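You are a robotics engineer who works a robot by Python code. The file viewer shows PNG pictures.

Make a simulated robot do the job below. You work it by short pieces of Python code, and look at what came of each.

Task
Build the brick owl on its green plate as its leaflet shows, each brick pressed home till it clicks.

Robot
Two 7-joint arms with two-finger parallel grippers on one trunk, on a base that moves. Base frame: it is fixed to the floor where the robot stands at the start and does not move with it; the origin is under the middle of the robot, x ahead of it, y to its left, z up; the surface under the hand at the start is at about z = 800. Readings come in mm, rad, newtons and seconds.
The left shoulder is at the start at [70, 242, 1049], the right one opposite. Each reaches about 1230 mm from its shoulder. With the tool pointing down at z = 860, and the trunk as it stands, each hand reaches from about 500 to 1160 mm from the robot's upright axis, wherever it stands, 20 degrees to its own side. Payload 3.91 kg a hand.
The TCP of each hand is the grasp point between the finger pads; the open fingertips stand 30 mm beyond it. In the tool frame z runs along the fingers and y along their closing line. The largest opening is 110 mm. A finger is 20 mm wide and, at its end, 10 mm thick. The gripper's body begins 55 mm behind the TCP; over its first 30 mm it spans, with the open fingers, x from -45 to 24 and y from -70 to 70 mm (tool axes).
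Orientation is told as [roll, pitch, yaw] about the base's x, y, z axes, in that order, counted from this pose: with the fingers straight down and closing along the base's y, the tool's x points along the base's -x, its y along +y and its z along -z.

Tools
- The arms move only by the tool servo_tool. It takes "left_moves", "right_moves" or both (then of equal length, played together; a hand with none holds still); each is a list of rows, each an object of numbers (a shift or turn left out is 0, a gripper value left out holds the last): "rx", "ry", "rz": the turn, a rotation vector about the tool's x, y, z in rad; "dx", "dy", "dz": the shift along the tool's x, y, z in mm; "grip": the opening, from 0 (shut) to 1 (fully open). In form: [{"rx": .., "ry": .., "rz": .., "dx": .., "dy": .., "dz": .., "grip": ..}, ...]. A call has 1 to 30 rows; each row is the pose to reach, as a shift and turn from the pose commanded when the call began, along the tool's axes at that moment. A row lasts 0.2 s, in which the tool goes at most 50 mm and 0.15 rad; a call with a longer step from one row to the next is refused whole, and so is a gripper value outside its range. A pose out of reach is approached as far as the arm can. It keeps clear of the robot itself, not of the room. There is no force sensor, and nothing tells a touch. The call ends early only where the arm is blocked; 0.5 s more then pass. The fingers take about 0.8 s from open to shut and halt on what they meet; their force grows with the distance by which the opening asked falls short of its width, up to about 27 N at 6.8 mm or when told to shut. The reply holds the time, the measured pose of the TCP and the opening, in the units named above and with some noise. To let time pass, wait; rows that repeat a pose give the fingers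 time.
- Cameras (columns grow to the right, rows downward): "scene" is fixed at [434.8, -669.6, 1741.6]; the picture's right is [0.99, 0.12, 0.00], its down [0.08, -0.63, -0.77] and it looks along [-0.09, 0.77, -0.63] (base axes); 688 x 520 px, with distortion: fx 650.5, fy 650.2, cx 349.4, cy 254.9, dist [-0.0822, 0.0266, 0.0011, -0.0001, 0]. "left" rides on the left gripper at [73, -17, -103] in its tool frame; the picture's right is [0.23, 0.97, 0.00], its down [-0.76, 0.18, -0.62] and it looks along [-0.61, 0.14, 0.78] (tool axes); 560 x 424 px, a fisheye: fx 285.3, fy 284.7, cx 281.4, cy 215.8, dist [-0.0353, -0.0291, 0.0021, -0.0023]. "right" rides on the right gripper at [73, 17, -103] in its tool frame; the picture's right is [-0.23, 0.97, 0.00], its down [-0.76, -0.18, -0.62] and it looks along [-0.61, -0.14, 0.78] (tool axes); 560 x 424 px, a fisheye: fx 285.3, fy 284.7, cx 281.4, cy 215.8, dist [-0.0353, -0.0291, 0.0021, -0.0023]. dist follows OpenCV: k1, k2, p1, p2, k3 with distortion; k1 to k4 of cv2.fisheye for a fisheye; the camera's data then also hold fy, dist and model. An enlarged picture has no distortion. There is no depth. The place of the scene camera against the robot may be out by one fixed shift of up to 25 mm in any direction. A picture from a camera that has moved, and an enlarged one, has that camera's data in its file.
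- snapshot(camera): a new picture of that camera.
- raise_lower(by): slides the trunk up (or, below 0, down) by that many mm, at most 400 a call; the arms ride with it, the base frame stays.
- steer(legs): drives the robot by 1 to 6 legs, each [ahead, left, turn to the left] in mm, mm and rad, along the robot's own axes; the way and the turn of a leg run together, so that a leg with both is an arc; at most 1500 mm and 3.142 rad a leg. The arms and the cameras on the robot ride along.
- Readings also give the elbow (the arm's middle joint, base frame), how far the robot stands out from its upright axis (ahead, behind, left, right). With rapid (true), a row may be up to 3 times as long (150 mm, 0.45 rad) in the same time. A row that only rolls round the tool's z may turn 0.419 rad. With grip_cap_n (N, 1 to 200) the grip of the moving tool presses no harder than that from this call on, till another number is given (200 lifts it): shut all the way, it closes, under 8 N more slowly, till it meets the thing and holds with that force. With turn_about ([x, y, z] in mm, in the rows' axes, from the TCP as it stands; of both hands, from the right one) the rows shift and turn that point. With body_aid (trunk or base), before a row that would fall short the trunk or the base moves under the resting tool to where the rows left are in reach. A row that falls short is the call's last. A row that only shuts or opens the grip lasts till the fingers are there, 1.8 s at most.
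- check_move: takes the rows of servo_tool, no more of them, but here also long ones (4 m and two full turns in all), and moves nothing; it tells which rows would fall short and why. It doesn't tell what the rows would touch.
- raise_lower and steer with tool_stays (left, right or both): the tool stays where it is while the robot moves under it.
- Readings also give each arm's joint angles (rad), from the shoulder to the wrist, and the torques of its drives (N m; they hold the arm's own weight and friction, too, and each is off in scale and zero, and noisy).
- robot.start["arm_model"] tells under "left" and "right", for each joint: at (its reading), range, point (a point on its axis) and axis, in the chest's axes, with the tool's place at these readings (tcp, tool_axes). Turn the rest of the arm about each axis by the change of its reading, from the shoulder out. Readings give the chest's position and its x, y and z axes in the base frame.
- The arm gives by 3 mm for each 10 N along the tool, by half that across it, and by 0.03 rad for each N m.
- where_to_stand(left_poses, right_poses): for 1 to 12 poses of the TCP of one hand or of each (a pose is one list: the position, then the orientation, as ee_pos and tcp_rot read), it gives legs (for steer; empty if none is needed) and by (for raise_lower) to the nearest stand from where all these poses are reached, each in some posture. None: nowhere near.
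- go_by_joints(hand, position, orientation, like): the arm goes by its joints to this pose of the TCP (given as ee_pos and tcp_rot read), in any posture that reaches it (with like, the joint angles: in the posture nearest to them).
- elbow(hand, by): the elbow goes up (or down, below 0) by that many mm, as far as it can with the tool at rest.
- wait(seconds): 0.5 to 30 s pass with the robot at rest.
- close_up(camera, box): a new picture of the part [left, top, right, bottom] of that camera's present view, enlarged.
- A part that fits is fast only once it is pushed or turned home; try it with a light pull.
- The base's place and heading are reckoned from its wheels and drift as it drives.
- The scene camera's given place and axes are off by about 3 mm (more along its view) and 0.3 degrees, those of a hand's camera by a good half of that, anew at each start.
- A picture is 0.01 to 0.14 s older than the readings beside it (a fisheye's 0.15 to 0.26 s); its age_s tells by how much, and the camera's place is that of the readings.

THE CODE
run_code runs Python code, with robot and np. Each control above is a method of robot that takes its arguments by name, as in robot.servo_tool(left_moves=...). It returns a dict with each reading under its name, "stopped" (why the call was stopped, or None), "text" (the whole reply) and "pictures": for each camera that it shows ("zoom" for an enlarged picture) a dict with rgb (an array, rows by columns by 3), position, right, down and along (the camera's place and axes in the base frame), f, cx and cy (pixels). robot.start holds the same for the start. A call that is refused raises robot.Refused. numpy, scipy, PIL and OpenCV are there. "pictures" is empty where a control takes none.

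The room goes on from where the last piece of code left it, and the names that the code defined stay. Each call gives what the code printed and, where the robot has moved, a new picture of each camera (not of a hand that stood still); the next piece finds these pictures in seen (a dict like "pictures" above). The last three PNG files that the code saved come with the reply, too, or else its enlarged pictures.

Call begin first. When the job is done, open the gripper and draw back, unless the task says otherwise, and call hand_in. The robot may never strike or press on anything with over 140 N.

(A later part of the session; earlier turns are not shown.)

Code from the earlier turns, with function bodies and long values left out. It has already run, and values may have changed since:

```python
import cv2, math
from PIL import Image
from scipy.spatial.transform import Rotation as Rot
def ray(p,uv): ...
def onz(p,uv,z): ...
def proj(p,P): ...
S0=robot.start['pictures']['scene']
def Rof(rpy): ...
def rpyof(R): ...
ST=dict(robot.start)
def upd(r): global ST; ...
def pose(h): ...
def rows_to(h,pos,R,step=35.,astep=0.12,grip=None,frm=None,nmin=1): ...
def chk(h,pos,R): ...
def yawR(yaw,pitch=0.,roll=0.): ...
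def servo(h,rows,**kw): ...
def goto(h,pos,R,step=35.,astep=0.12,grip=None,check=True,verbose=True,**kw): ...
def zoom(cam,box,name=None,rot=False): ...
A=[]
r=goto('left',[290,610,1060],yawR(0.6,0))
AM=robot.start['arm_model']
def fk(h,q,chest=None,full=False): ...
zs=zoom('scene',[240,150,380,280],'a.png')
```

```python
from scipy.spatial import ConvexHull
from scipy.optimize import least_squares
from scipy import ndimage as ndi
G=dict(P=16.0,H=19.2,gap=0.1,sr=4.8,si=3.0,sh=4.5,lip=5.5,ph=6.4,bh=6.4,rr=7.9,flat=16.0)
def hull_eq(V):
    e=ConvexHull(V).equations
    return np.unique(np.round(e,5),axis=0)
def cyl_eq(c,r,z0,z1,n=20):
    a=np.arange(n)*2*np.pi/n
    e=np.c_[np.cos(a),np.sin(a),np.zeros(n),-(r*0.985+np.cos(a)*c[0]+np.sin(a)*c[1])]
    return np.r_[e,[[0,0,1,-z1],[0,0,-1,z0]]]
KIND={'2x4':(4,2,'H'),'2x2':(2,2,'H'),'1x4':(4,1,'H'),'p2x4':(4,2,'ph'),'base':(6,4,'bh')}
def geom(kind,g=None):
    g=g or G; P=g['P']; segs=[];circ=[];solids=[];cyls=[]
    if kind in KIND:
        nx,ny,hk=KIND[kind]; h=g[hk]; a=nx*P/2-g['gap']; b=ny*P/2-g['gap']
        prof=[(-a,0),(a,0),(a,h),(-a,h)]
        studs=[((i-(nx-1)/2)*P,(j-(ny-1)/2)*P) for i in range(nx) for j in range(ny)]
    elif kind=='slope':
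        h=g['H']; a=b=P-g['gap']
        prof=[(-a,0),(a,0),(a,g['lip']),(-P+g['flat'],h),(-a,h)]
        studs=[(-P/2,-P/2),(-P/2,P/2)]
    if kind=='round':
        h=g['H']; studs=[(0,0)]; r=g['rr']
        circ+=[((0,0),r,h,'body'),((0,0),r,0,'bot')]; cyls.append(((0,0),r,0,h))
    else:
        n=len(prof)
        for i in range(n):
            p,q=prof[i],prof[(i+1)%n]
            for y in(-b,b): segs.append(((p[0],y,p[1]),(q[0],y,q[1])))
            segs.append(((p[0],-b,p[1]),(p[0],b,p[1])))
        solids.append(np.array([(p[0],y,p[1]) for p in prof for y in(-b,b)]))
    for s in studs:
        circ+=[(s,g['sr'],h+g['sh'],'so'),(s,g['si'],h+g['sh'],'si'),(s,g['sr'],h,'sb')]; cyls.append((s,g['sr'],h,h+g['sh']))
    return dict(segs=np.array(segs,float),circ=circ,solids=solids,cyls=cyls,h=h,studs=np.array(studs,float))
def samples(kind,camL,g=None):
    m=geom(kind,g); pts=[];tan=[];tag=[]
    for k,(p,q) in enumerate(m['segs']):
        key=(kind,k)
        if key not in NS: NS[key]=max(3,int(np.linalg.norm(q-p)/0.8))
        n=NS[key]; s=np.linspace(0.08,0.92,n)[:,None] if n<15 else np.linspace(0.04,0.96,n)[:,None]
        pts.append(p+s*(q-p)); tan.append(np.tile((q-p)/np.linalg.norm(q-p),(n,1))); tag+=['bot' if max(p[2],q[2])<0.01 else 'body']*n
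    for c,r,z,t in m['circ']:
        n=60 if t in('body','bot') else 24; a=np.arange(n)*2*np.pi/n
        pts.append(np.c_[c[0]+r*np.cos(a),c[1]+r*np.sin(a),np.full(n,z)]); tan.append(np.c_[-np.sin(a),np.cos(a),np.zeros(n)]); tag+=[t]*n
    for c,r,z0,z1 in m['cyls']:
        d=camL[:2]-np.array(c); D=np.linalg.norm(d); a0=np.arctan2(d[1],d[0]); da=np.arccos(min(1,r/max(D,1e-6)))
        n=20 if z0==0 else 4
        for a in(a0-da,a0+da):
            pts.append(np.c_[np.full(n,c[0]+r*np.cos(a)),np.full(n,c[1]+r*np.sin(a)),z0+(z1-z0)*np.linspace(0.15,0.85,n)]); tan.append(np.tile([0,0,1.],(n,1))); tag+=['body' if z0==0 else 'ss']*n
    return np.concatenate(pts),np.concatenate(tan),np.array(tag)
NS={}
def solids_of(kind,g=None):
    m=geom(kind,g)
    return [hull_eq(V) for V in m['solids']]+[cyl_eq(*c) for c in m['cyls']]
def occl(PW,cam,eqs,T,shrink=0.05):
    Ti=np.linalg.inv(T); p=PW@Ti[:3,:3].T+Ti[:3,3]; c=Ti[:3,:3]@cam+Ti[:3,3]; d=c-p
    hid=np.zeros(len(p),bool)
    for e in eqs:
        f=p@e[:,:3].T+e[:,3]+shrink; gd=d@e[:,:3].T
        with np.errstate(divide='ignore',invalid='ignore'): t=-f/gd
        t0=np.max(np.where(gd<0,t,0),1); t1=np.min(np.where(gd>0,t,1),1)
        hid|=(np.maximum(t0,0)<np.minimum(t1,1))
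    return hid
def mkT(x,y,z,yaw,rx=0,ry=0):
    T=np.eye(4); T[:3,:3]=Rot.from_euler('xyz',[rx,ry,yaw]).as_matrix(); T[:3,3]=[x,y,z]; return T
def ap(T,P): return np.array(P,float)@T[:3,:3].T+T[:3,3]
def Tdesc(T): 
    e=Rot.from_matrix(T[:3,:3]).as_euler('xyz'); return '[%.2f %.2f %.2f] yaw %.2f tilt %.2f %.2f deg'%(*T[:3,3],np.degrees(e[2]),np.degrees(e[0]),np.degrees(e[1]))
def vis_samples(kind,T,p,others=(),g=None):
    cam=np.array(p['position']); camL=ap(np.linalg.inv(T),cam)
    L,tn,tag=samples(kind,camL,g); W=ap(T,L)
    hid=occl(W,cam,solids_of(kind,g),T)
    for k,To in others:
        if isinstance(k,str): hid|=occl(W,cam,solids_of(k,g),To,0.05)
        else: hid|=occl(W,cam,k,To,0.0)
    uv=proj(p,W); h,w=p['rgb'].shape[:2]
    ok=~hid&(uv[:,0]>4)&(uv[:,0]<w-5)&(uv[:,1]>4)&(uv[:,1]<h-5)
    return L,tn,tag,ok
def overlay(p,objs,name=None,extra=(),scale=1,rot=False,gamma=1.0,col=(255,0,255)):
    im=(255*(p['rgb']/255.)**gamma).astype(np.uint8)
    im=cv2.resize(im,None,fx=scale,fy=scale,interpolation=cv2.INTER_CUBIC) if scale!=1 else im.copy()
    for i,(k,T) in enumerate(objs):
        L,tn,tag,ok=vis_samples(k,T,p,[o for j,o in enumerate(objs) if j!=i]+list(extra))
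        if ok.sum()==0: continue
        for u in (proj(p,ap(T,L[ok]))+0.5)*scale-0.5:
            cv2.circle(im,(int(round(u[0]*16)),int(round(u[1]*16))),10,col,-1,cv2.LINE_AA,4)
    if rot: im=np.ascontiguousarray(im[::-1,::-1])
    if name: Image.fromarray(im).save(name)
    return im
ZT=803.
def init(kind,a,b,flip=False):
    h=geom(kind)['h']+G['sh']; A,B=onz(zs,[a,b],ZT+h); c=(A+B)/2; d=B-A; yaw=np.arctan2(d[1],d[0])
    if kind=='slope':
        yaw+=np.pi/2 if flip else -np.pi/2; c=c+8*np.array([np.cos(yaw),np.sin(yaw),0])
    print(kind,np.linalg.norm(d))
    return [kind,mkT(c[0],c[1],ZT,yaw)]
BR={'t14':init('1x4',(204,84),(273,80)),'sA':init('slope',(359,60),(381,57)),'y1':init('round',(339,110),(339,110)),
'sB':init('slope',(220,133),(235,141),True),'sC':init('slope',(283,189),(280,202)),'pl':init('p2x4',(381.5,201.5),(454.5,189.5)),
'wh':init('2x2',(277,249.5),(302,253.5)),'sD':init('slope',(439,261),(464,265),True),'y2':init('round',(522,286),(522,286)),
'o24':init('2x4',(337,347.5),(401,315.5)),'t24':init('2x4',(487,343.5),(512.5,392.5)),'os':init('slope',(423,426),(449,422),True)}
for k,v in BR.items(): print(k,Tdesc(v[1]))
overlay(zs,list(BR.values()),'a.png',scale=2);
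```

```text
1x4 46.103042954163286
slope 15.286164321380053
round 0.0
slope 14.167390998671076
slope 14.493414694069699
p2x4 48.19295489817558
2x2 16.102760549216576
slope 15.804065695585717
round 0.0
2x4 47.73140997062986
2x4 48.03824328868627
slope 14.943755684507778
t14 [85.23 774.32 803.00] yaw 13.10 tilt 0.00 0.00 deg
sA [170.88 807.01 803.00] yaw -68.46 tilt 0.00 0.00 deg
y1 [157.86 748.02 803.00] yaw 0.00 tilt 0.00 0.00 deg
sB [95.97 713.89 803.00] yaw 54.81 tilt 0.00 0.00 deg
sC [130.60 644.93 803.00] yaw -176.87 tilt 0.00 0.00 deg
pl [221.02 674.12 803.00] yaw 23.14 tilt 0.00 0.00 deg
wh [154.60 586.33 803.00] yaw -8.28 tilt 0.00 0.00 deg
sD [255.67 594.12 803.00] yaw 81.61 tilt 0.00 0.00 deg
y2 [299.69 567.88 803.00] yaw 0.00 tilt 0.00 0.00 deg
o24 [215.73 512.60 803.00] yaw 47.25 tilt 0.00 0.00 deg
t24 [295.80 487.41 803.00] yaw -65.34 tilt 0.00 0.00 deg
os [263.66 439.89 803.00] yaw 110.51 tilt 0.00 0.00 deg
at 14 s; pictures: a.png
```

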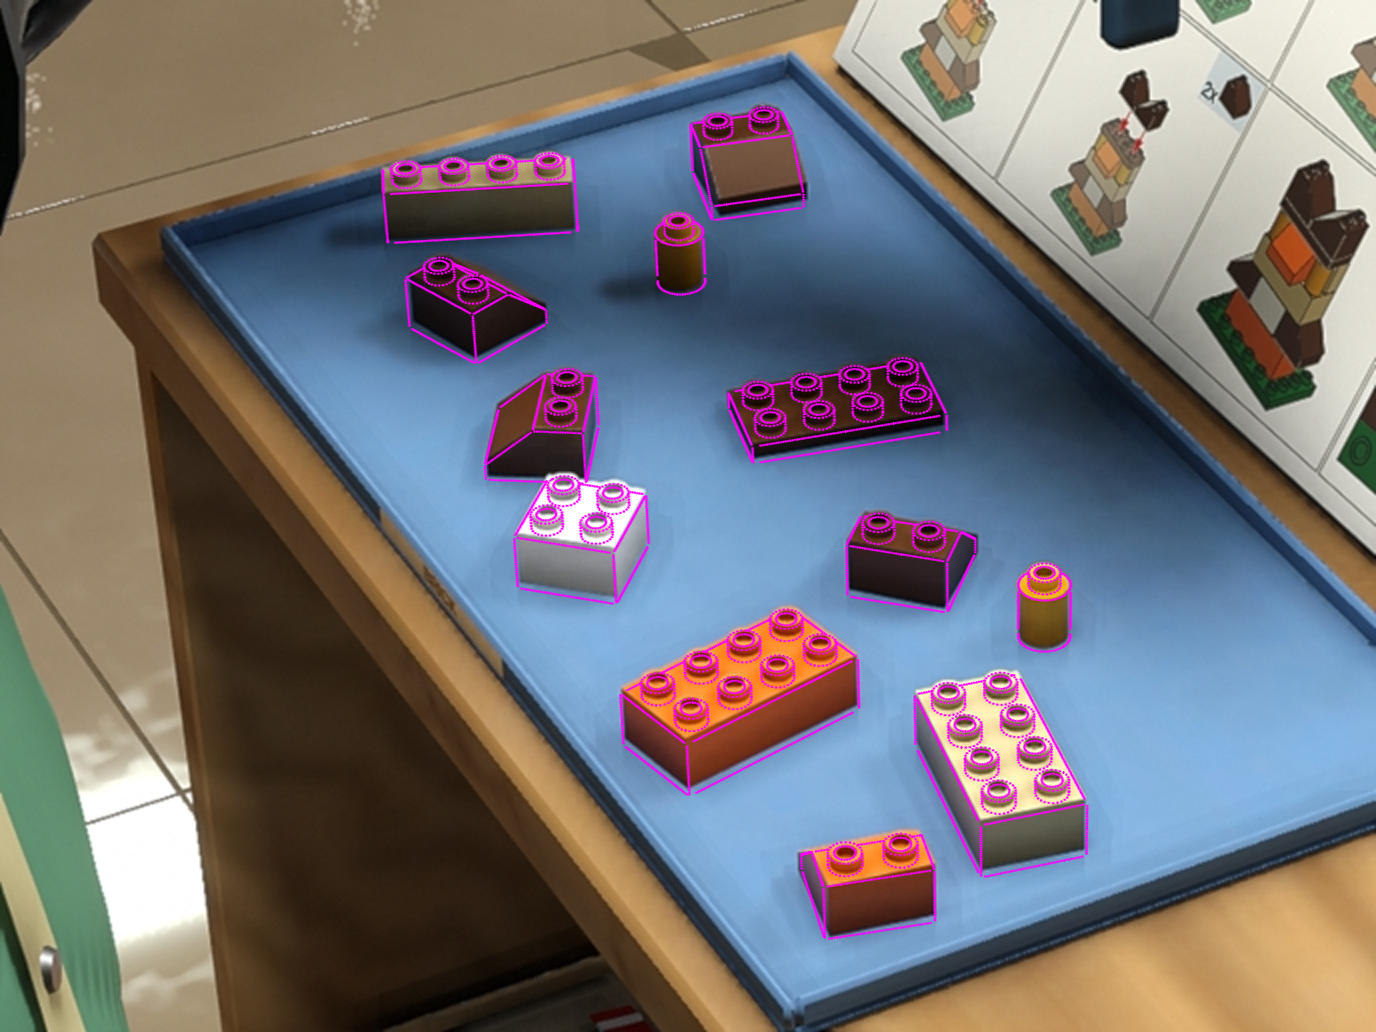

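```python
r=goto('left',[330,610,1190],yawR(0.6,0))
pr=robot.snapshot(camera='right')['pictures']['right']
print(onz(pr,[[25,180],[45,145],[100,215],[60,60],[40,95]],0))
print(onz(S0,[[10,190],[75,160],[150,130],[230,460]],0))
z=zoom('right',[0,0,260,260],'a.png')
```

```text
left at [ 330.1  609.3 1188.9] [0.003, -0.002, 0.599] err [ 0.1 -0.7 -1.1] w 110.1
[[  763.61 -2178.16     0.  ]
 [  626.02 -1643.78    -0.  ]
 [ 1319.64 -1452.87     0.  ]
 [  153.84 -1189.65     0.  ]
 [  263.24 -1491.98     0.  ]]
[[-1547.45  1755.42     0.  ]
 [-1345.81  2062.55     0.  ]
 [-1063.04  2418.62     0.  ]
 [  -64.88   414.54     0.  ]]
at 15 s; pictures: scene, left, a.png
```

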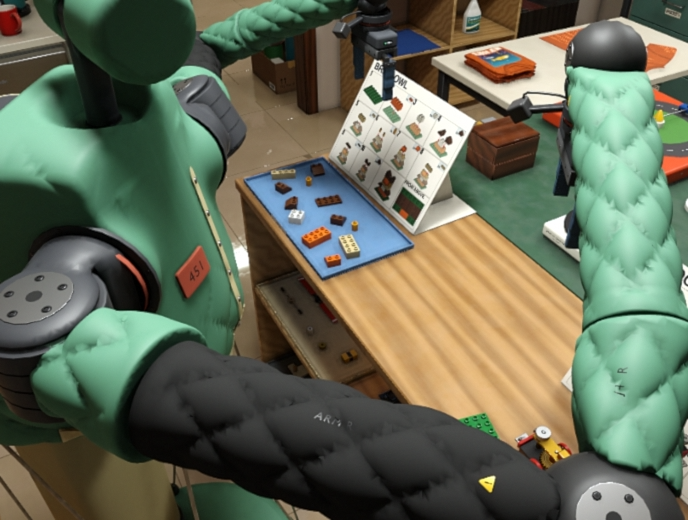

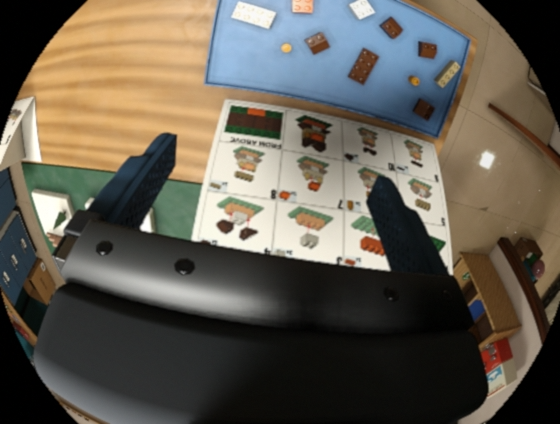

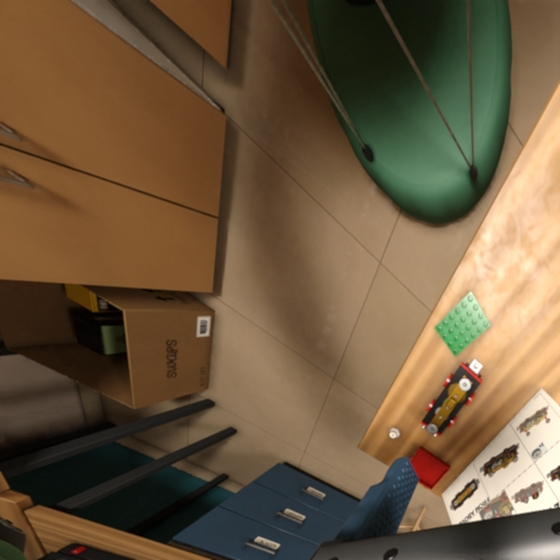

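```python
print(onz(z,[[225,110],[213,292],[228,65],[210,395]],0))
print('base',onz(z,[[440,225],[310,30],[512,60],[350,160]],150))
z2=zoom('right',[100,0,460,200],'a.png')
z3=zoom('left',[150,0,510,200],'b.png')
```

```text
[[ -132.71  -652.11     0.  ]
 [  220.53 -1126.99     0.  ]
 [ -192.22  -571.98     0.  ]
 [  574.12 -1574.45     0.  ]]
base [[ 297.7   -38.94  150.  ]
 [ -98.37 -247.05  150.  ]
 [  61.66  259.96  150.  ]
 [ 104.38 -266.6   150.  ]]
at 15 s; pictures: a.png, b.png
```

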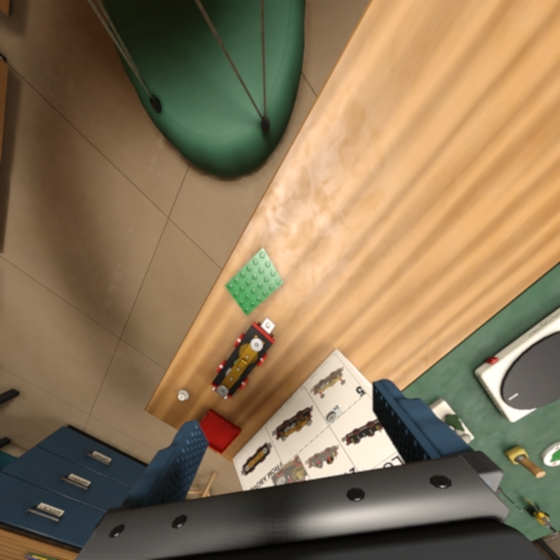

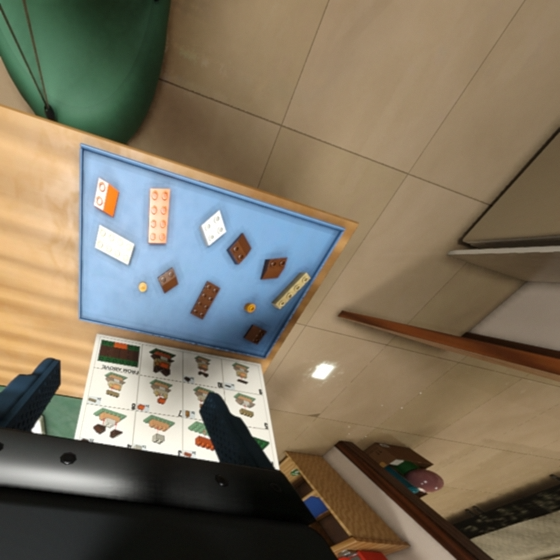

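```python
r=upd(robot.steer(legs=[[-45,-90,0],[0,0,0.3]])); print(r['text'])
```

```text
time: 17.6
left_ee_pos: [89.6, 592.7, 1187.8]
left_tcp_rot: [0.002, 0.002, 0.903]
left_grip_width: 110.1
left_joint angles: [-1.073, 1.138, 1.564, 2.37, 1.751, -2.025, 1.007]
left_joint torques: [0.41, 17.0, 14.41, -0.14, 0.03, -0.37, -0.05]
left_elbow: [-361.1, 597.6, 1156.8]
right_ee_pos: [543.0, 168.6, 1264.9]
right_tcp_rot: [-0.004, 0.002, 0.304]
right_grip_width: 110.0
right_joint angles: [1.602, 0.36, -1.194, 1.885, -1.421, 1.929, -1.583]
right_joint torques: [53.6, 4.16, 22.79, -7.49, -0.16, 0.2, -0.05]
right_elbow: [634.8, -297.6, 1280.0]
trunk travel left (down, up): [-694.0, 246.0]
robot x, y, heading: [-42.5, -88.7, 0.302]
stands out: [701.0, 270.0, 832.0, 478.0]
chest position: [-40.6, -81.9, 1248.7]
chest axes: [[0.9545, 0.298, -0.006], [-0.2981, 0.9545, -0.0046], [0.0044, 0.0062, 1.0]]
at 18 s; pictures: scene, right, left
```

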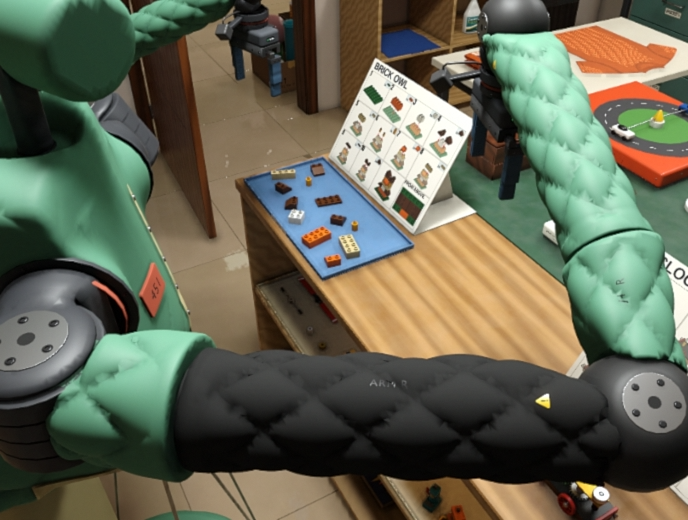

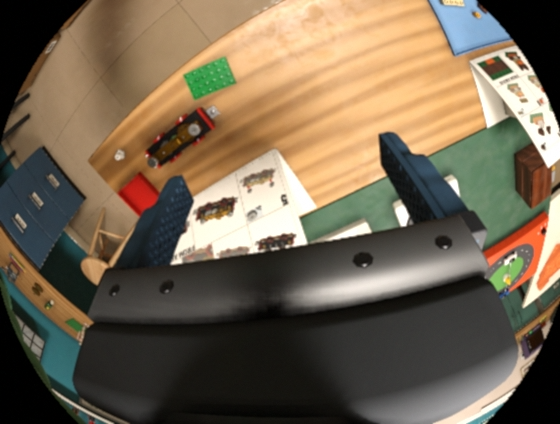

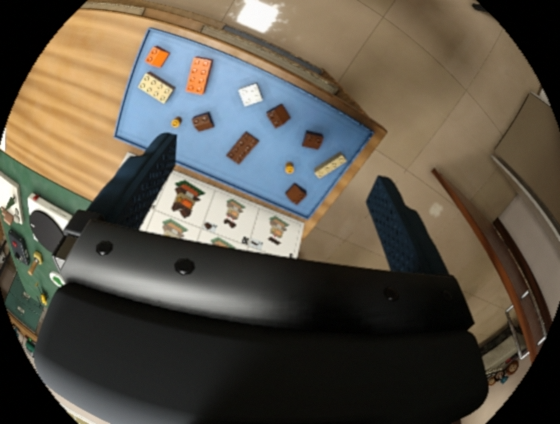

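```python
def ik(h,pos,R,q0,it=60,chest=None,w_mid=0.02):
    q=np.array(q0,float); rg=np.array(AM[h]['range']); mid=rg.mean(1); hw=(rg[:,1]-rg[:,0])/2
    for i in range(it):
        P,T,pts,axs=fk(h,q,chest,True)
        e=np.r_[(pos-P)/300,Rot.from_matrix(R@T.T).as_rotvec()]
        J=np.r_[np.cross(axs,P-pts).T/300,axs.T]
        Jp=J.T@np.linalg.inv(J@J.T+1e-4*np.eye(6))
        x=(q-mid)/hw
        dq=Jp@e+(np.eye(7)-Jp@J)@(-w_mid*x**5)
        q=np.clip(q+dq*min(1,0.3/max(1e-9,np.abs(dq).max())),rg[:,0],rg[:,1])
    P,T,pts,axs=fk(h,q,chest,True)
    return q,np.linalg.norm(P-pos),pts
def simpath(h,wps,q0=None):
    q=np.array(ST[h+'_joint angles'] if q0 is None else q0); p0,Rc=fk(h,q)
    for pos,R in wps:
        pos=np.array(pos,float); w=Rot.from_matrix(Rc.T@R).as_rotvec(); worst=0
        for s in np.linspace(0,1,9)[1:]:
            q,e,pts=ik(h,p0+(pos-p0)*s,Rc@Rot.from_rotvec(w*s).as_matrix(),q,it=12); worst=max(worst,e)
        print(pos,'q',q,'err %.1f'%worst,'elbow',pts[3].round(),'wrist',pts[5].round()); p0,Rc=pos,R
    return q
def obsR(yaw,down=0.0):  # tool pointing along yaw, camera on top
    return yawR(yaw+np.pi,np.pi/2-down)
pr=seen['right']
print('leaflet2',onz(pr,[[275,150],[316,208]],800))
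print('plate',onz(pr,[[183,76],[226,56],[236,83],[194,100]],806))
print('loco',onz(pr,[[214,112],[148,155]],830))
print(obsR(0.66))
simpath('right',[([540,-150,1120],yawR(0.3+1.7)),([520,-150,1080],yawR(0.66+np.pi)),([460,-110,1000],obsR(0.66,0.7)),([445,-95,900],obsR(0.66,0.15))]);
```

```text
leaflet2 [[737.25 168.17 800.  ]
 [888.05 279.9  800.  ]]
plate [[570.08 -28.94 806.  ]
 [530.42  60.14 806.  ]
 [587.84  81.61 806.  ]
 [624.35  -6.31 806.  ]]
loco [[ 643.93   41.83  830.  ]
 [ 743.27 -119.1   830.  ]]
[[ 0.    0.61  0.79]
 [ 0.   -0.79  0.61]
 [ 1.    0.   -0.  ]]
[ 540. -150. 1120.] q [ 1.38  1.04 -1.22  2.34 -1.5   1.77 -3.  ] err 0.0 elbow [ 513. -639. 1207.] wrist [ 540. -150. 1310.]
[ 520. -150. 1080.] q [ 1.25  1.04 -1.16  2.39 -1.58  1.78 -3.  ] err 1.3 elbow [ 506. -640. 1169.] wrist [ 520. -150. 1271.]
[ 460. -110. 1000.] q [ 2.48  0.12 -2.57  2.51 -2.86  1.06 -3.  ] err 261.0 elbow [ 447. -236. 1655.] wrist [ 374.  -27. 1206.]
[445. -95. 900.] q [ 1.94 -0.4  -2.57  2.51 -2.86  2.01 -2.85] err 240.2 elbow [ 471.   60. 1398.] wrist [187. -15. 993.]
at 18 s; pictures: none, as the robot has not moved
```

```python
simpath('right',[([540,-150,1120],yawR(-1.1)),([520,-150,1080],yawR(0.66-np.pi)),([480,-110,960],obsR(0.66,0.8)),([455,-90,890],obsR(0.66,0.2))]);
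print()
simpath('right',[([540,-150,1120],yawR(-1.1)),([540,-150,1040],yawR(0.8-np.pi)),([500,-110,940],obsR(0.8,0.8)),([460,-100,880],obsR(0.8,0.1))]);
print(chk('left',[200,520,950],yawR(0.82))['text'])
simpath('left',[([216,520,950],yawR(0.82)),([216,520,840],yawR(0.82)),([216,520,980],yawR(0.82)),([578,22,980],yawR(-1.17)),([578,22,840],yawR(-1.17))]);
simpath('left',[([216,520,950],yawR(0.82)),([216,520,840],yawR(0.82)),([216,520,980],yawR(0.82)),([578,22,980],yawR(1.97)),([578,22,840],yawR(1.97))]);
```

```text
[ 540. -150. 1120.] q [ 1.67  1.07 -1.54  2.34 -1.45  1.62 -0.47] err 0.0 elbow [ 506. -649. 1280.] wrist [ 540. -150. 1310.]
[ 520. -150. 1080.] q [ 1.68  1.08 -1.64  2.39 -1.52  1.55  0.95] err 0.0 elbow [ 504. -650. 1279.] wrist [ 520. -150. 1270.]
[ 480. -110.  960.] q [ 1.25  1.15 -1.73  2.51 -2.78  1.22  1.34] err 70.6 elbow [ 465. -683. 1163.] wrist [ 428. -192. 1072.]
[455. -90. 890.] q [-0.42  0.54 -0.36  2.51 -2.86  0.72  0.53] err 139.1 elbow [  18. -602.  806.] wrist [ 300. -207.  928.]

[ 540. -150. 1120.] q [ 1.67  1.07 -1.54  2.34 -1.45  1.62 -0.47] err 0.0 elbow [ 506. -649. 1280.] wrist [ 540. -150. 1310.]
[ 540. -150. 1040.] q [ 1.61  1.07 -1.66  2.35 -1.6   1.52  0.78] err 0.0 elbow [ 507. -649. 1258.] wrist [ 540. -150. 1230.]
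[ 500. -110.  940.] q [ 1.16  1.18 -1.65  2.51 -2.74  1.04  1.15] err 29.3 elbow [ 445. -699. 1152.] wrist [ 429. -206. 1066.]
[ 460. -100.  880.] q [-0.49  0.41 -0.18  2.44 -2.72  0.39 -0.14] err 49.3 elbow [ -38. -559.  793.] wrist [ 328. -236.  899.]
every row is in reach
every row is in reach
[216. 520. 950.] q [-0.82  1.33  0.65  2.38  1.32 -1.56  1.16] err 0.0 elbow [-267.  653. 1154.] wrist [ 216.  520. 1140.]
[216. 520. 840.] q [-0.66  1.31  0.27  2.29  1.14 -1.42  1.15] err 0.0 elbow [-259.  649. 1123.] wrist [ 216.  520. 1030.]
[216. 520. 980.] q [-0.63  1.26  0.58  2.39  1.34 -1.7   1.14] err 0.0 elbow [-266.  643. 1112.] wrist [ 216.  520. 1170.]
[578.  22. 980.] q [-1.15  2.57  1.08  2.    1.7  -1.09  0.1 ] err 171.4 elbow [ 286.  549. 1426.] wrist [ 575.  177. 1256.]
[578.  22. 840.] q [-1.15  2.57  0.92  1.98  1.53 -0.9   0.21] err 254.0 elbow [ 286.  552. 1420.] wrist [ 576.  219. 1184.]
[216. 520. 950.] q [-0.82  1.33  0.65  2.38  1.32 -1.56  1.16] err 0.0 elbow [-267.  653. 1154.] wrist [ 216.  520. 1140.]
[216. 520. 840.] q [-0.66  1.31  0.27  2.29  1.14 -1.42  1.15] err 0.0 elbow [-259.  649. 1123.] wrist [ 216.  520. 1030.]
[216. 520. 980.] q [-0.63  1.26  0.58  2.39  1.34 -1.7   1.14] err 0.0 elbow [-266.  643. 1112.] wrist [ 216.  520. 1170.]
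[578.  22. 980.] q [-1.15  2.57  1.05  2.    1.7  -1.07  3.  ] err 169.4 elbow [ 286.  550. 1425.] wrist [ 574.  183. 1242.]
[578.  22. 840.] q [-1.15  2.57  0.95  1.98  1.5  -0.98  3.  ] err 264.0 elbow [ 286.  552. 1421.] wrist [ 576.  211. 1198.]
at 18 s; pictures: scene
```

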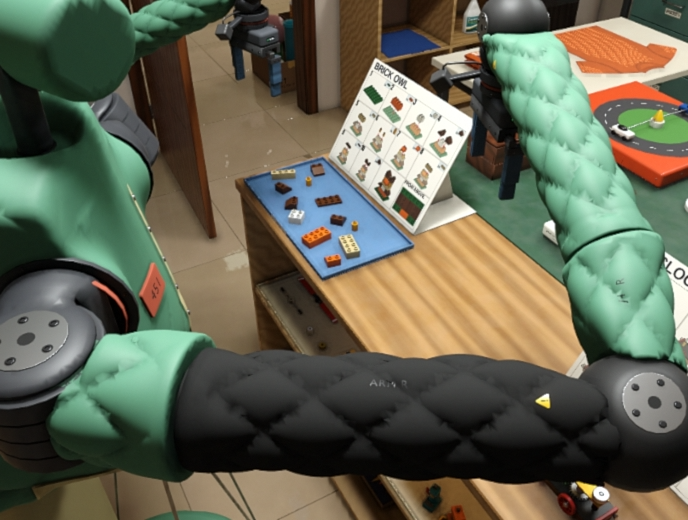

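```python
rng=np.random.default_rng(0)
def postures(h,pos,R,n=40,dz=0,wm=0.0):
    rg=np.array(AM[h]['range']); out=[]; ch=np.array(ST['chest position'])+[0,0,dz]
    for i in range(n):
        q,e,pts=ik(h,np.array(pos,float),R,rng.uniform(rg[:,0]*0.8,rg[:,1]*0.8),it=35,chest=ch,w_mid=wm)
        P,T=fk(h,q,ch)
        if e<1 and np.linalg.norm(Rot.from_matrix(R@T.T).as_rotvec())<0.01: out.append((q,pts[3],np.min(np.minimum(q-rg[:,0],rg[:,1]-q))))
    out.sort(key=lambda o:o[1][0])
    for q,el,m in out: print(q,el.round(),'margin %.2f'%m)
    return out
o=postures('right',[465,-95,890],obsR(0.78,0.1),dz=70)
def chkpath(h,wps):
    p0,Rc=pose(h); rows=[]
    for pos,R in wps:
        d=Rc.T@(np.array(pos,float)-p0); w=Rot.from_matrix(Rc.T@R).as_rotvec()
        rows.append(dict(dx=d[0],dy=d[1],dz=d[2],rx=w[0],ry=w[1],rz=w[2]))
    rows=[{k:float(v) for k,v in r.items()} for r in rows]
    print(robot.check_move(**{h+'_moves':rows})['text'])
chkpath('left',[([216,520,950],yawR(0.82)),([216,520,840],yawR(0.82)),([216,520,980],yawR(0.82)),([578,22,980],yawR(-1.17)),([578,22,840],yawR(-1.17))])
chkpath('left',[([216,520,950],yawR(0.82)),([216,520,840],yawR(0.82)),([216,520,980],yawR(0.82)),([578,22,980],yawR(1.97)),([578,22,840],yawR(1.97))])
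```

```text
[-0.53 -0.24  0.14  2.33 -2.06  0.8  -1.18] [-165. -252.  845.] margin 0.16
[-0.49 -0.4   0.23  2.33 -2.05  0.96 -1.29] [-164. -166.  861.] margin 0.00
[-0.49 -0.4   0.23  2.33 -2.05  0.96 -1.29] [-164. -166.  861.] margin 0.00
[-0.49 -0.4   0.23  2.33  1.09 -0.96  1.85] [-164. -166.  861.] margin 0.00
[-0.49 -0.4   0.23  2.33  1.09 -0.96  1.85] [-164. -166.  861.] margin 0.00
[-0.49 -0.4   0.23  2.33  1.09 -0.96  1.85] [-164. -166.  861.] margin 0.00
[-0.49 -0.4   0.23  2.33 -2.05  0.96 -1.29] [-164. -166.  861.] margin 0.00
[-0.49 -0.4   0.23  2.33  1.09 -0.96  1.85] [-164. -166.  861.] margin 0.00
[-0.54 -0.02  0.02  2.33 -2.12  0.59 -1.  ] [-146. -364.  837.] margin 0.18
[-0.53  0.2  -0.1   2.33 -2.29  0.4  -0.71] [-103. -469.  844.] margin 0.18
[-0.52  0.3  -0.16  2.33  0.68 -0.33  2.65] [ -76. -514.  851.] margin 0.18
[-0.5   0.39 -0.21  2.33 -2.69  0.28 -0.22] [ -49. -550.  861.] margin 0.17
[-0.5   0.41 -0.22  2.33  0.38 -0.27  3.  ] [ -42. -559.  863.] margin 0.00
[-0.49  0.44 -0.24  2.33 -2.86  0.26 -0.02] [ -33. -570.  867.] margin 0.00
[-0.48  0.47 -0.27  2.33  0.14 -0.25 -3.  ] [ -19. -584.  872.] margin 0.00
[-0.44  0.58 -0.34  2.33  2.86  0.26  0.61] [  20. -620.  889.] margin 0.00
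[-0.33  0.77 -0.52  2.33 -0.8  -0.38 -1.91] [ 105. -675.  929.] margin 0.18
[2.86 2.32 2.55 2.33 2.26 0.43 1.35] [ 133. -687.  943.] margin 0.01
[-0.24  0.86 -0.64  2.33 -0.93 -0.46 -1.72] [ 153. -694.  953.] margin 0.18
[ 0.34  1.08 -1.34  2.33 -1.09 -0.82 -1.35] [ 328. -708. 1052.] margin 0.18
[ 0.75  1.08 -1.81  2.33 -1.09 -1.01 -1.23] [ 411. -681. 1105.] margin 0.18
[ 0.83  1.07 -1.9   2.33 -1.09 -1.05 -1.21] [ 426. -674. 1115.] margin 0.18
[ 1.07  1.01 -2.18  2.33 -1.07 -1.18 -1.13] [ 478. -640. 1151.] margin 0.18
[ 1.09  1.   -2.19  2.33 -1.07 -1.18 -1.13] [ 482. -638. 1153.] margin 0.18
[ 1.38  0.81 -2.57  2.33  2.13  1.43  2.16] [ 563. -548. 1216.] margin 0.00
left hand would fall short: row 4, 5 (row 4: joint 1, 2 at its end (1 is at the shoulder); short by 172.0 mm and 0.541 rad; another posture of the arm reaches the last pose; with body_aid the robot looks for a place from which the rows are in reach)
left hand would fall short: row 4, 5 (row 4: joint 1, 2 at its end (1 is at the shoulder); short by 171.0 mm and 0.314 rad; another posture of the arm reaches the last pose; with body_aid the robot looks for a place from which the rows are in reach)
at 18 s; pictures: scene
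```

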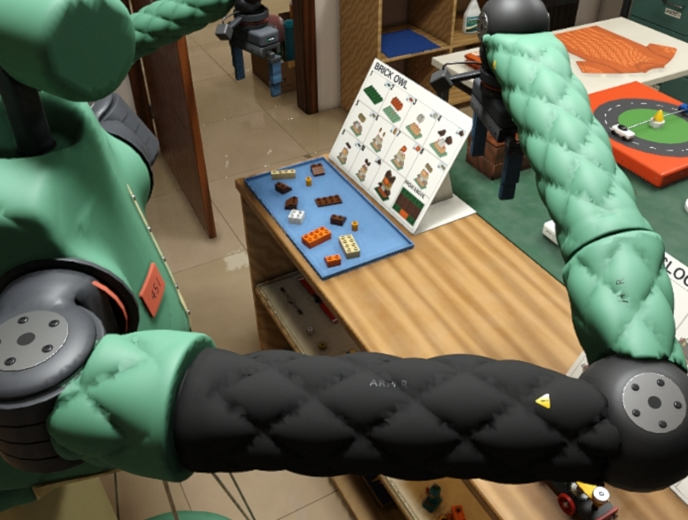

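```python
r=upd(robot.raise_lower(by=70))
r=goto('right',[600,-200,1200],yawR(-1.2))
print(ST['right_joint angles'],ST['right_elbow'])
q,e,pts=ik('right',np.array([640,-150,1130.]),obsR(0.78,0.1),[1.1,1.08,-1.81,2.33,-1.09,-1.01,-1.23],w_mid=0); print(q,e,pts[3])
r=upd(robot.go_by_joints(hand='right',position=[640,-150,1130],orientation=[float(a) for a in rpyof(obsR(0.78,0.1))],like=[float(a) for a in q])); print(r['text'])
```

```text
right at [ 599.  -202.4 1200.8] [-0.002, 0.003, -1.194] err [-1.  -2.4  0.8] w 110.0
[1.642, 1.168, -1.489, 2.255, -1.456, 1.663, -0.552] [470.2, -688.3, 1342.5]
[ 1.36  1.34 -1.78  2.4  -0.5  -0.63 -1.31] 2.428351918216984e-13 [ 393.03 -753.41 1277.72]
time: 27.4
left_ee_pos: [89.3, 591.8, 1258.1]
left_tcp_rot: [0.002, 0.0, 0.899]
left_grip_width: 110.1
left_joint angles: [-1.08, 1.138, 1.555, 2.361, 1.74, -2.014, 0.997]
left_joint torques: [0.32, 16.62, 14.13, -0.45, -0.04, -0.3, -0.07]
left_elbow: [-360.9, 595.7, 1230.9]
right_ee_pos: [639.9, -151.0, 1129.8]
right_tcp_rot: [0.01, 1.47, -2.351]
right_grip_width: 110.0
right_joint angles: [1.293, 1.36, -1.71, 2.41, -0.504, -0.621, -1.318]
right_joint torques: [28.82, 11.87, 20.71, 0.1, -0.82, 0.0, -0.22]
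right_elbow: [383.6, -754.7, 1274.1]
trunk travel left (down, up): [-764.0, 176.0]
robot x, y, heading: [-42.4, -88.7, 0.302]
stands out: [694.0, 270.0, 827.0, 845.0]
chest position: [-40.2, -86.8, 1321.7]
chest axes: [[0.9548, 0.2972, -0.0036], [-0.2972, 0.9548, -0.0008], [0.0032, 0.0019, 1.0]]
at 27 s; pictures: scene, right, left
```

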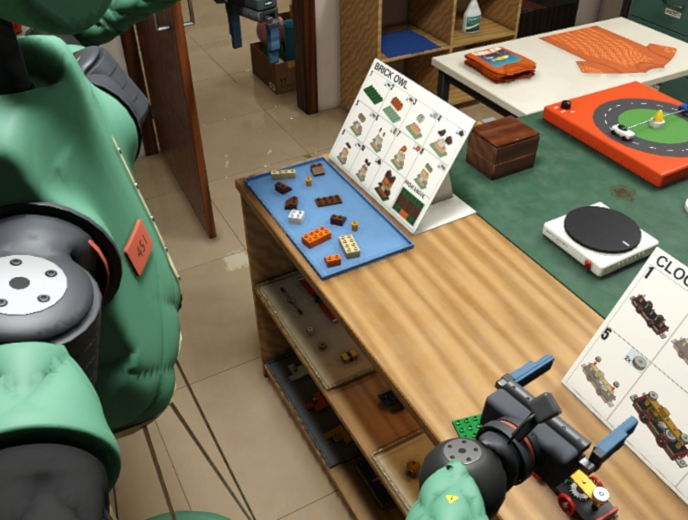

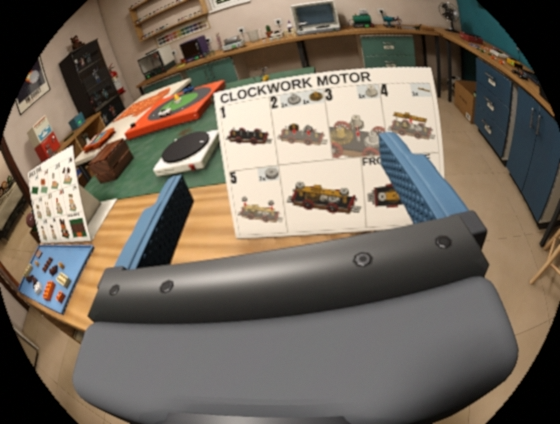

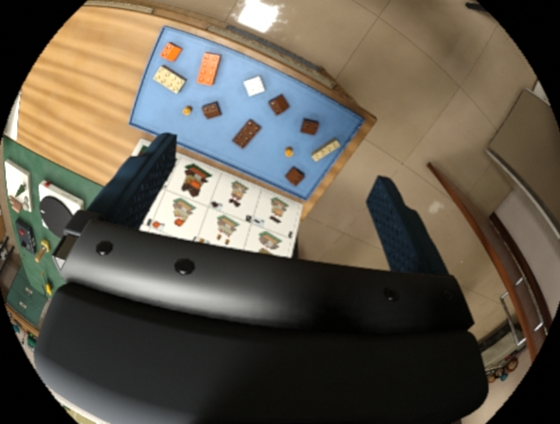

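```python
r=goto('right',[540,-140,1000],obsR(0.78,0.1))
print(ST['right_joint angles'],ST['right_elbow'])
r=goto('right',[462,-92,880],obsR(0.78,0.1))
print(ST['right_joint angles'],ST['right_elbow'])
def box_around(p,P,half):
    u=proj(p,P)[0]; return [u[0]-half,u[1]-half*0.757,u[0]+half,u[1]+half*0.757]
pr=robot.snapshot(camera='right')['pictures']['right']
zr=zoom('right',box_around(pr,[578,25,810],80),'a.png')
zs2=zoom('scene',[425,395,540,482],'b.png')
```

```text
right at [ 540.1 -137.7 1000.2] [0.016, 1.471, -2.345] err [0.1 2.3 0.2] w 110.0
[1.016, 1.274, -1.819, 2.436, -0.909, -0.85, -1.201] [394.3, -735.3, 1208.0]
right at [461.9 -93.3 879.7] [0.014, 1.471, -2.347] err [-0.1 -1.3 -0.3] w 110.0
[0.826, 1.056, -1.913, 2.327, -1.108, -1.066, -1.208] [426.9, -670.3, 1110.7]
at 30 s; pictures: scene, right, a.png, b.png
```

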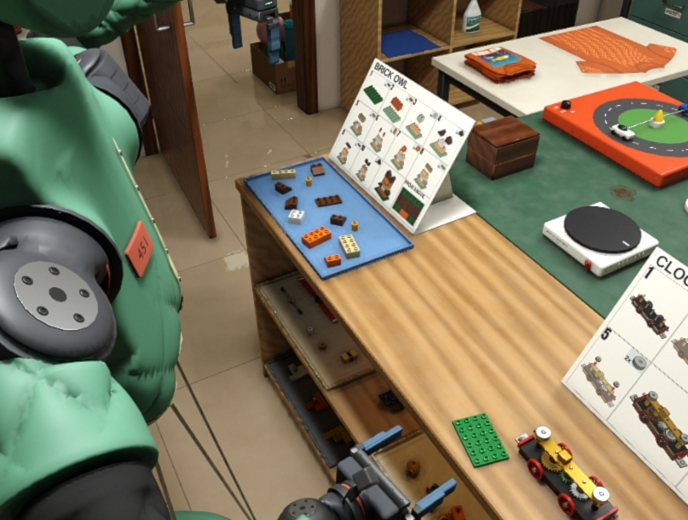

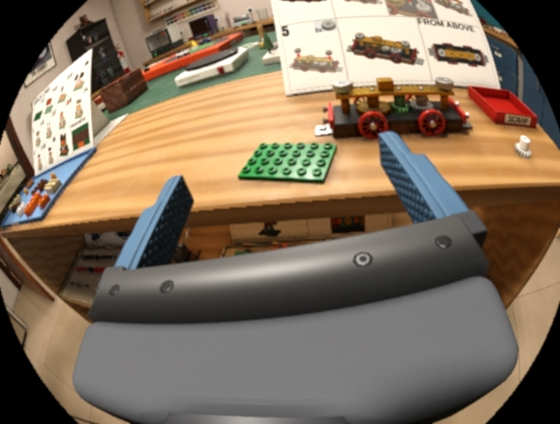

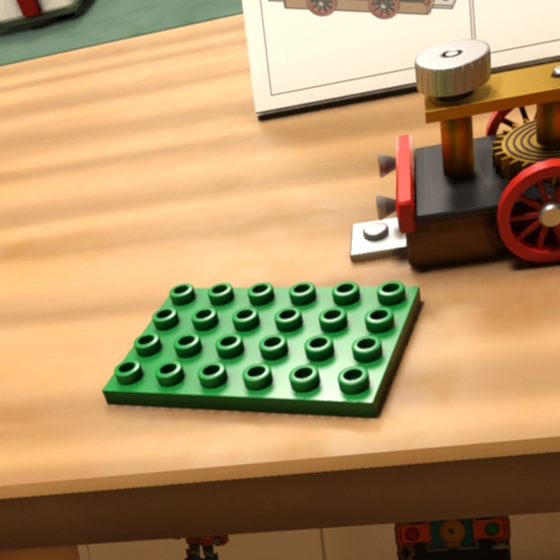

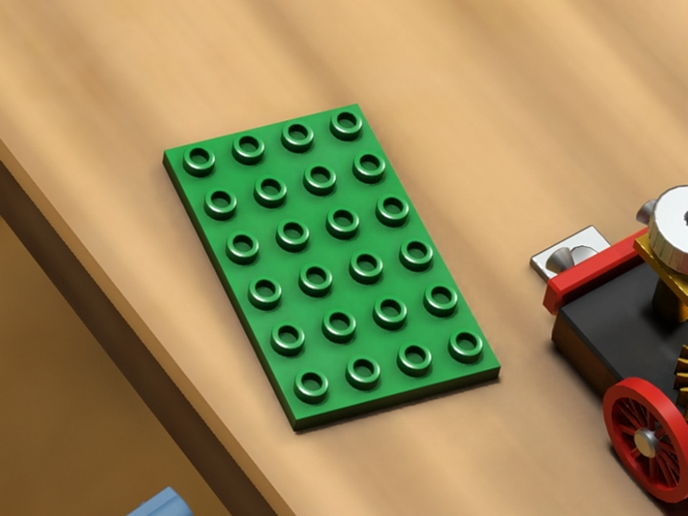

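```python
TW={'body':1.0,'bot':0.7,'so':0.35,'si':0.25,'sb':0.35,'ss':0.5}
def prep(p):
    if '_f' not in p:
        f=np.sqrt(p['rgb'].astype(np.float32)/255.)
        p['_f']=[cv2.GaussianBlur(f[...,c],(0,0),0.7) for c in range(3)]
    return p['_f']
def edge_search(p,uv,nrm,R):
    F=prep(p); s=np.arange(-R-1,R+1.01,0.5); tg=np.c_[-nrm[:,1],nrm[:,0]]
    g2=0
    X=uv[:,None,None,:]+s[None,:,None,None]*nrm[:,None,None,:]+np.array([-2,-1,0,1,2.])[None,None,:,None]*tg[:,None,None,:]
    for f in F:
        v=ndi.map_coordinates(f,[X[...,1],X[...,0]],order=1,mode='nearest').mean(2)
        g2=g2+(v[:,2:]-v[:,:-2])**2
    g=np.sqrt(g2); s=s[1:-1]
    lm=np.zeros_like(g,bool); lm[:,1:-1]=(g[:,1:-1]>=g[:,:-2])&(g[:,1:-1]>g[:,2:])
    sc=np.where(lm,np.sqrt(g)*np.exp(-0.5*(s/(0.8*R))**2),0); k=np.clip(sc.argmax(1),1,len(s)-2); i=np.arange(len(uv))
    a,b,c=g[i,k-1],g[i,k],g[i,k+1]; den=a-2*b+c
    off=s[k]+0.5*np.clip(np.where(den<-1e-9,0.5*(a-c)/np.minimum(den,-1e-9),0),-1,1)
    return off,np.where(sc[i,k]>0,b,0)
def fit(build,x0,Rs=(10,6,4,3,2.5),gfun=None,prior=None,tw=None,thr=0.012,info=False):
    """build(x)-> list of (pic, [(kind,T)..fitted], [occluders])"""
    x=np.array(x0,float); tw=tw or TW
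    for R in Rs:
        g=gfun(x) if gfun else None; obs=[]
        for vi,(p,objs,ex) in enumerate(build(x)):
            for oi,(k,T) in enumerate(objs):
                L,tn,tag,ok=vis_samples(k,T,p,[o for j,o in enumerate(objs) if j!=oi]+list(ex),g)
                w=np.array([tw.get(t,0) for t in tag]); ok&=w>0
                if ok.sum()==0: continue
                idx=np.where(ok)[0]; uv=proj(p,ap(T,L[idx])); t2=proj(p,ap(T,L[idx]+0.05*tn[idx]))-uv
                t2/=np.linalg.norm(t2,axis=1,keepdims=True)+1e-12; nrm=np.c_[t2[:,1],-t2[:,0]]
                off,st=edge_search(p,uv,nrm,R); good=st>thr
                obs.append((vi,oi,idx[good],(uv+off[:,None]*nrm)[good],nrm[good],(w[idx]*np.minimum(1,st/0.05))[good],L,tag[idx][good]))
        def res(x,raw=False):
            B=build(x); g=gfun(x) if gfun else None; out=[]
            for vi,oi,idx,tgt,nrm,w,L,tag in obs:
                p,objs,ex=B[vi]; k,T=objs[oi]
                if gfun: L=samples(k,ap(np.linalg.inv(T),p['position']),g)[0]
                r=((proj(p,ap(T,L[idx]))-tgt)*nrm).sum(1)
                if raw: out.append(r); continue
                c=max(0.6,R/4); out.append(np.sqrt(w)*np.sign(r)*c*np.sqrt(np.log1p((r/c)**2)))
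            if prior and not raw: out.append(np.array(prior(x)))
            return np.concatenate(out)
        s=least_squares(res,x,method='lm',max_nfev=20*(len(x)+1),x_scale='jac'); x=s.x
    r=res(x,True); tags=np.concatenate([o[7] for o in obs])
    global FITINFO
    FITINFO=dict(n=len(r),med=float(np.median(np.abs(r))),inl=float((np.abs(r)<1).mean()),r=r,tags=tags)
    if info: print('n %d med %.2f px inl %.2f'%(len(r),FITINFO['med'],FITINFO['inl']))
    return x
def pnp(kind_pts,uv,p):
    K=np.array([[p['f'],0,p['cx']],[0,p['f'],p['cy']],[0,0,1.]])
    ok,rv,tv=cv2.solvePnP(np.array(kind_pts,float),np.array(uv,float),K,None,flags=cv2.SOLVEPNP_IPPE)
    T=np.eye(4); T[:3,:3]=cv2.Rodrigues(rv)[0]; T[:3,3]=tv.ravel()
    return camT(p)@T
def camT(p):
    T=np.eye(4); T[:3,:3]=np.c_[p['right'],p['down'],p['along']]; T[:3,3]=p['position']; return T
def Tx(T):
    e=Rot.from_matrix(T[:3,:3]).as_euler('xyz'); return np.r_[T[:3,3],e[2],e[0],e[1]]
# plate frame: X to the robot's right along the plate, Y away from the robot
c4=[(-48,-32,6.4),(48,-32,6.4),(48,32,6.4),(-48,32,6.4)]
Tp_r=pnp(c4,[(103,391),(377,402),(420,287),(172,288)],zr); Tp_s=pnp(c4,[(163,151),(295,421),(500,368),(357,103)],zs2)
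for T,p,n in((Tp_r,zr,'a.png'),(Tp_s,zs2,'b.png')):
    print(Tdesc(T))
    x=fit(lambda x:[(p,[('base',mkT(*x))],[])],Tx(T),info=True); print(Tdesc(mkT(*x)))
    overlay(p,[('base',mkT(*x))],n,scale=2)
```

```text
[574.94 31.25 789.60] yaw -66.03 tilt -0.35 0.82 deg
n 2048 med 0.90 px inl 0.57
[574.59 31.57 789.87] yaw -67.20 tilt -0.04 -0.01 deg
[578.76 7.43 794.88] yaw -67.40 tilt 0.06 0.09 deg
n 2238 med 0.48 px inl 0.78
[578.95 7.71 794.92] yaw -67.32 tilt 0.01 -0.04 deg
at 30 s; pictures: a.png, b.png
```

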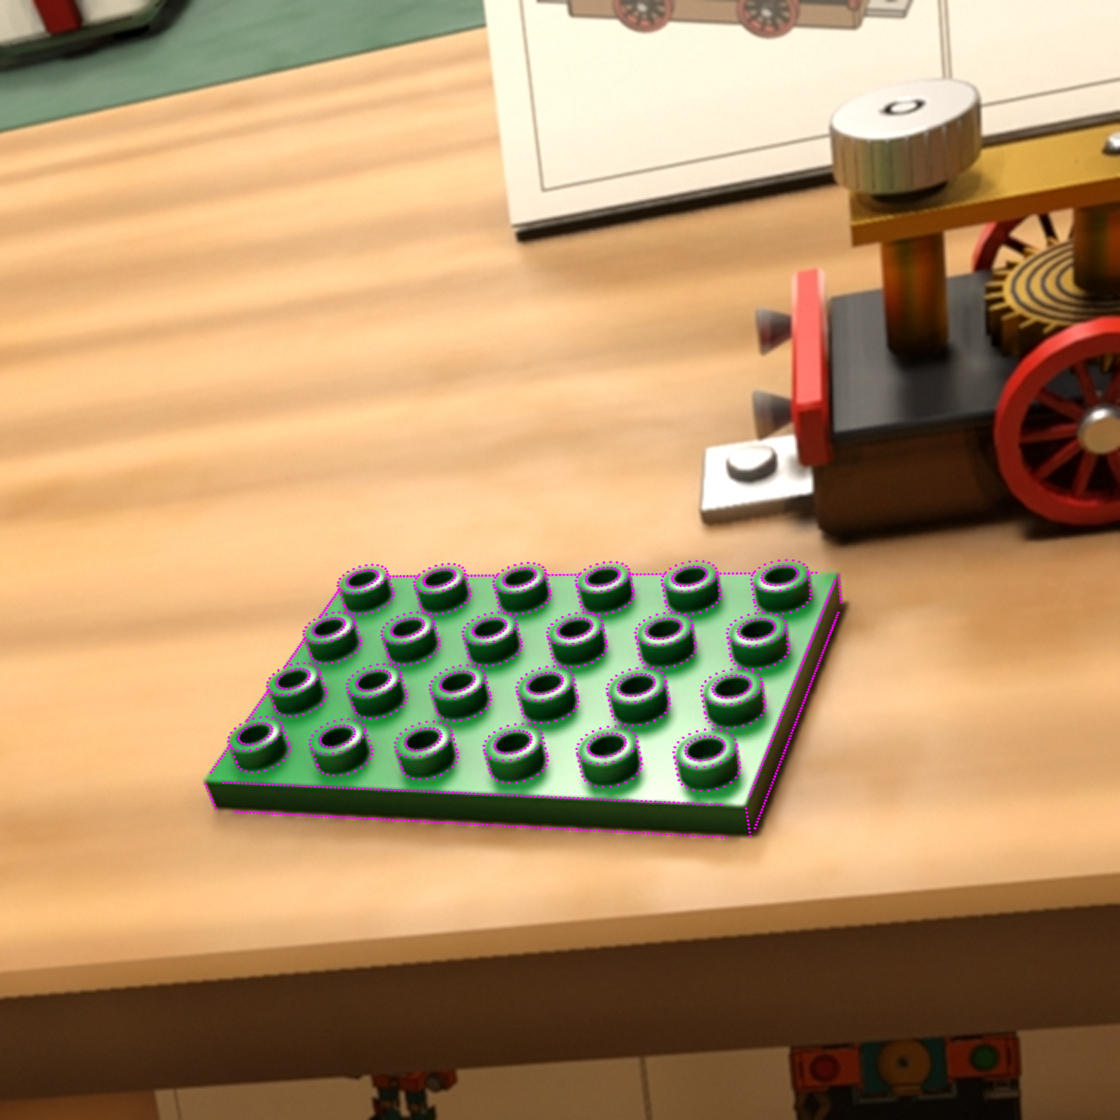

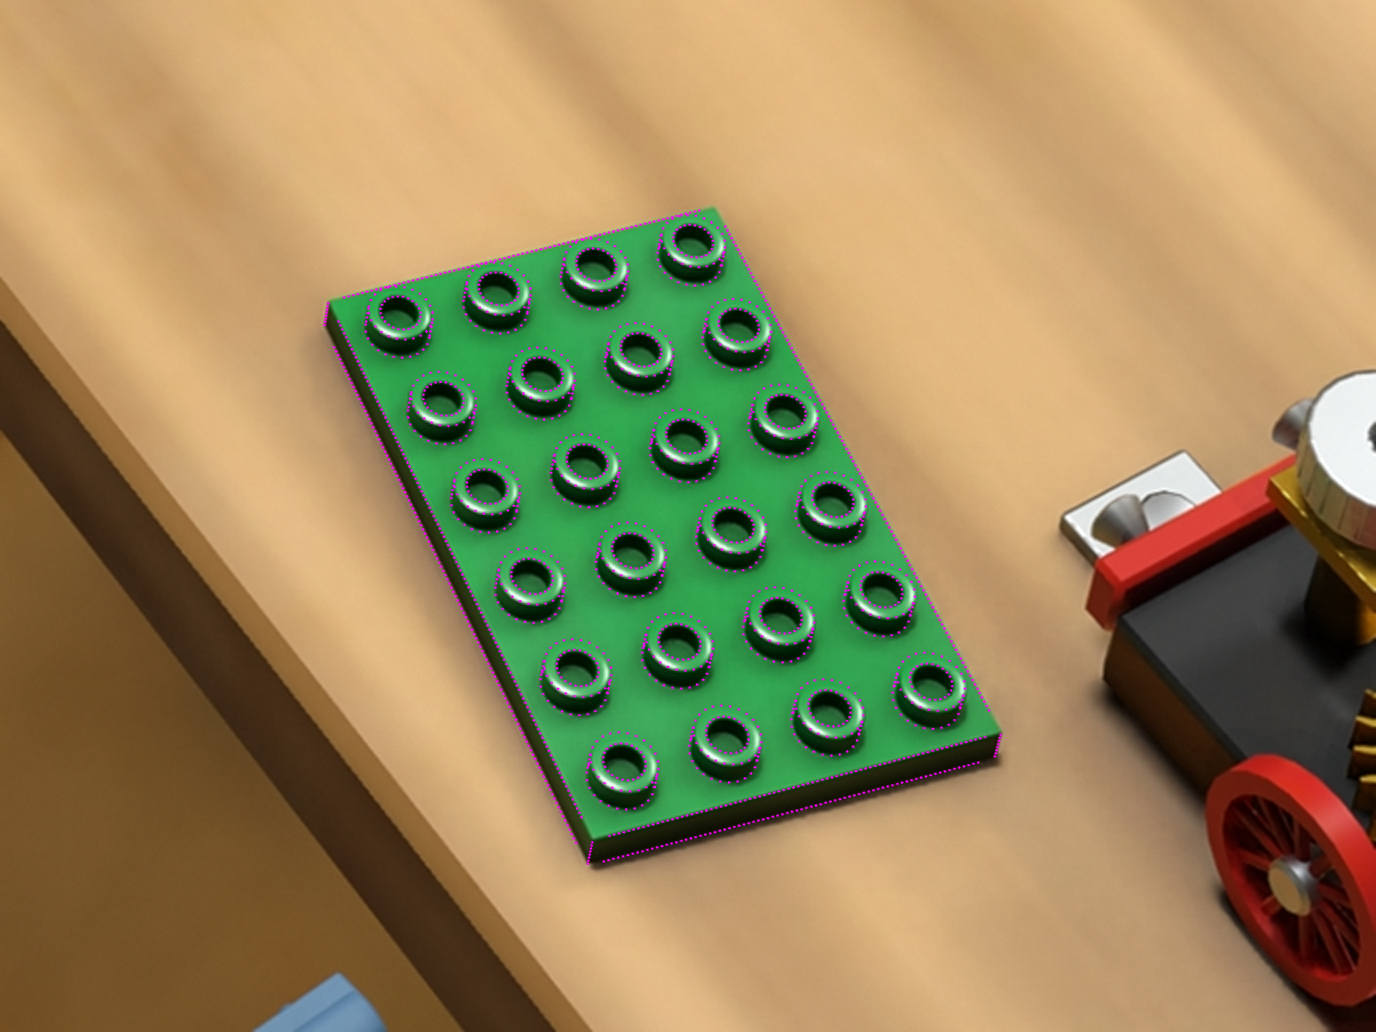

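```python
o=postures('left',[575,31,850],yawR(-1.173),n=25)
print()
o=postures('left',[216,530,850],yawR(0.82),n=25)
```

```text
[ 0.77  0.34 -1.17  1.82 -2.29  1.79  2.91] [262. 413. 956.] margin 0.09
[ 0.85  0.36 -1.27  1.82 -2.21  1.72  2.97] [281. 433. 989.] margin 0.03
[ 0.86  0.37 -1.28  1.82  0.94 -1.71 -0.17] [283. 435. 993.] margin 0.30
[ 1.41  0.35 -1.93  1.82  1.31 -1.22  0.07] [ 391.  459. 1223.] margin 0.64
[ 1.59  0.26 -2.15  1.82  1.44 -1.01  0.11] [ 422.  424. 1310.] margin 0.42
[ 1.59  0.26 -2.15  1.82  1.44 -1.01  0.11] [ 423.  423. 1311.] margin 0.41

[-0.39  0.75  0.26  2.21  0.82 -1.81  0.79] [-274.  487.  947.] margin 0.20
[-0.3   0.5   0.36  2.21  0.63 -1.99  0.57] [-231.  392.  862.] margin 0.01
[-0.41  1.56 -0.24  2.21  1.14 -1.07  1.27] [-186.  686. 1294.] margin 0.30
[-0.29  1.57 -0.37  2.21 -2.    1.07 -1.87] [-185.  686. 1295.] margin 0.30
[ 0.17  1.57 -0.83  2.21  1.14 -1.06  1.27] [-184.  687. 1297.] margin 0.30
[ 1.38  1.57 -2.04  2.21 -2.    1.06 -1.87] [-184.  687. 1298.] margin 0.30
[ 1.53  1.57 -2.19  2.21  1.14 -1.06  1.27] [-183.  687. 1298.] margin 0.30
[ 1.74  1.57 -2.4   2.21 -2.    1.06 -1.87] [-183.  687. 1298.] margin 0.17
[ 1.91  1.57 -2.57  2.21 -2.    1.06 -1.87] [-183.  687. 1299.] margin 0.00
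[ 1.91  1.57 -2.57  2.21  1.14 -1.06  1.27] [-183.  687. 1299.] margin 0.00
[-1.12  1.58  0.46  2.21  1.14 -1.06  1.27] [-182.  687. 1299.] margin 0.03
[-0.95  2.48 -0.29  2.21 -2.52  0.19 -0.81] [ 191.  595. 1536.] margin 0.09
[ 0.41 -0.38  1.07  2.21  2.53  2.01  2.35] [212.  65. 856.] margin 0.00
at 30 s; pictures: none, as the robot has not moved
```

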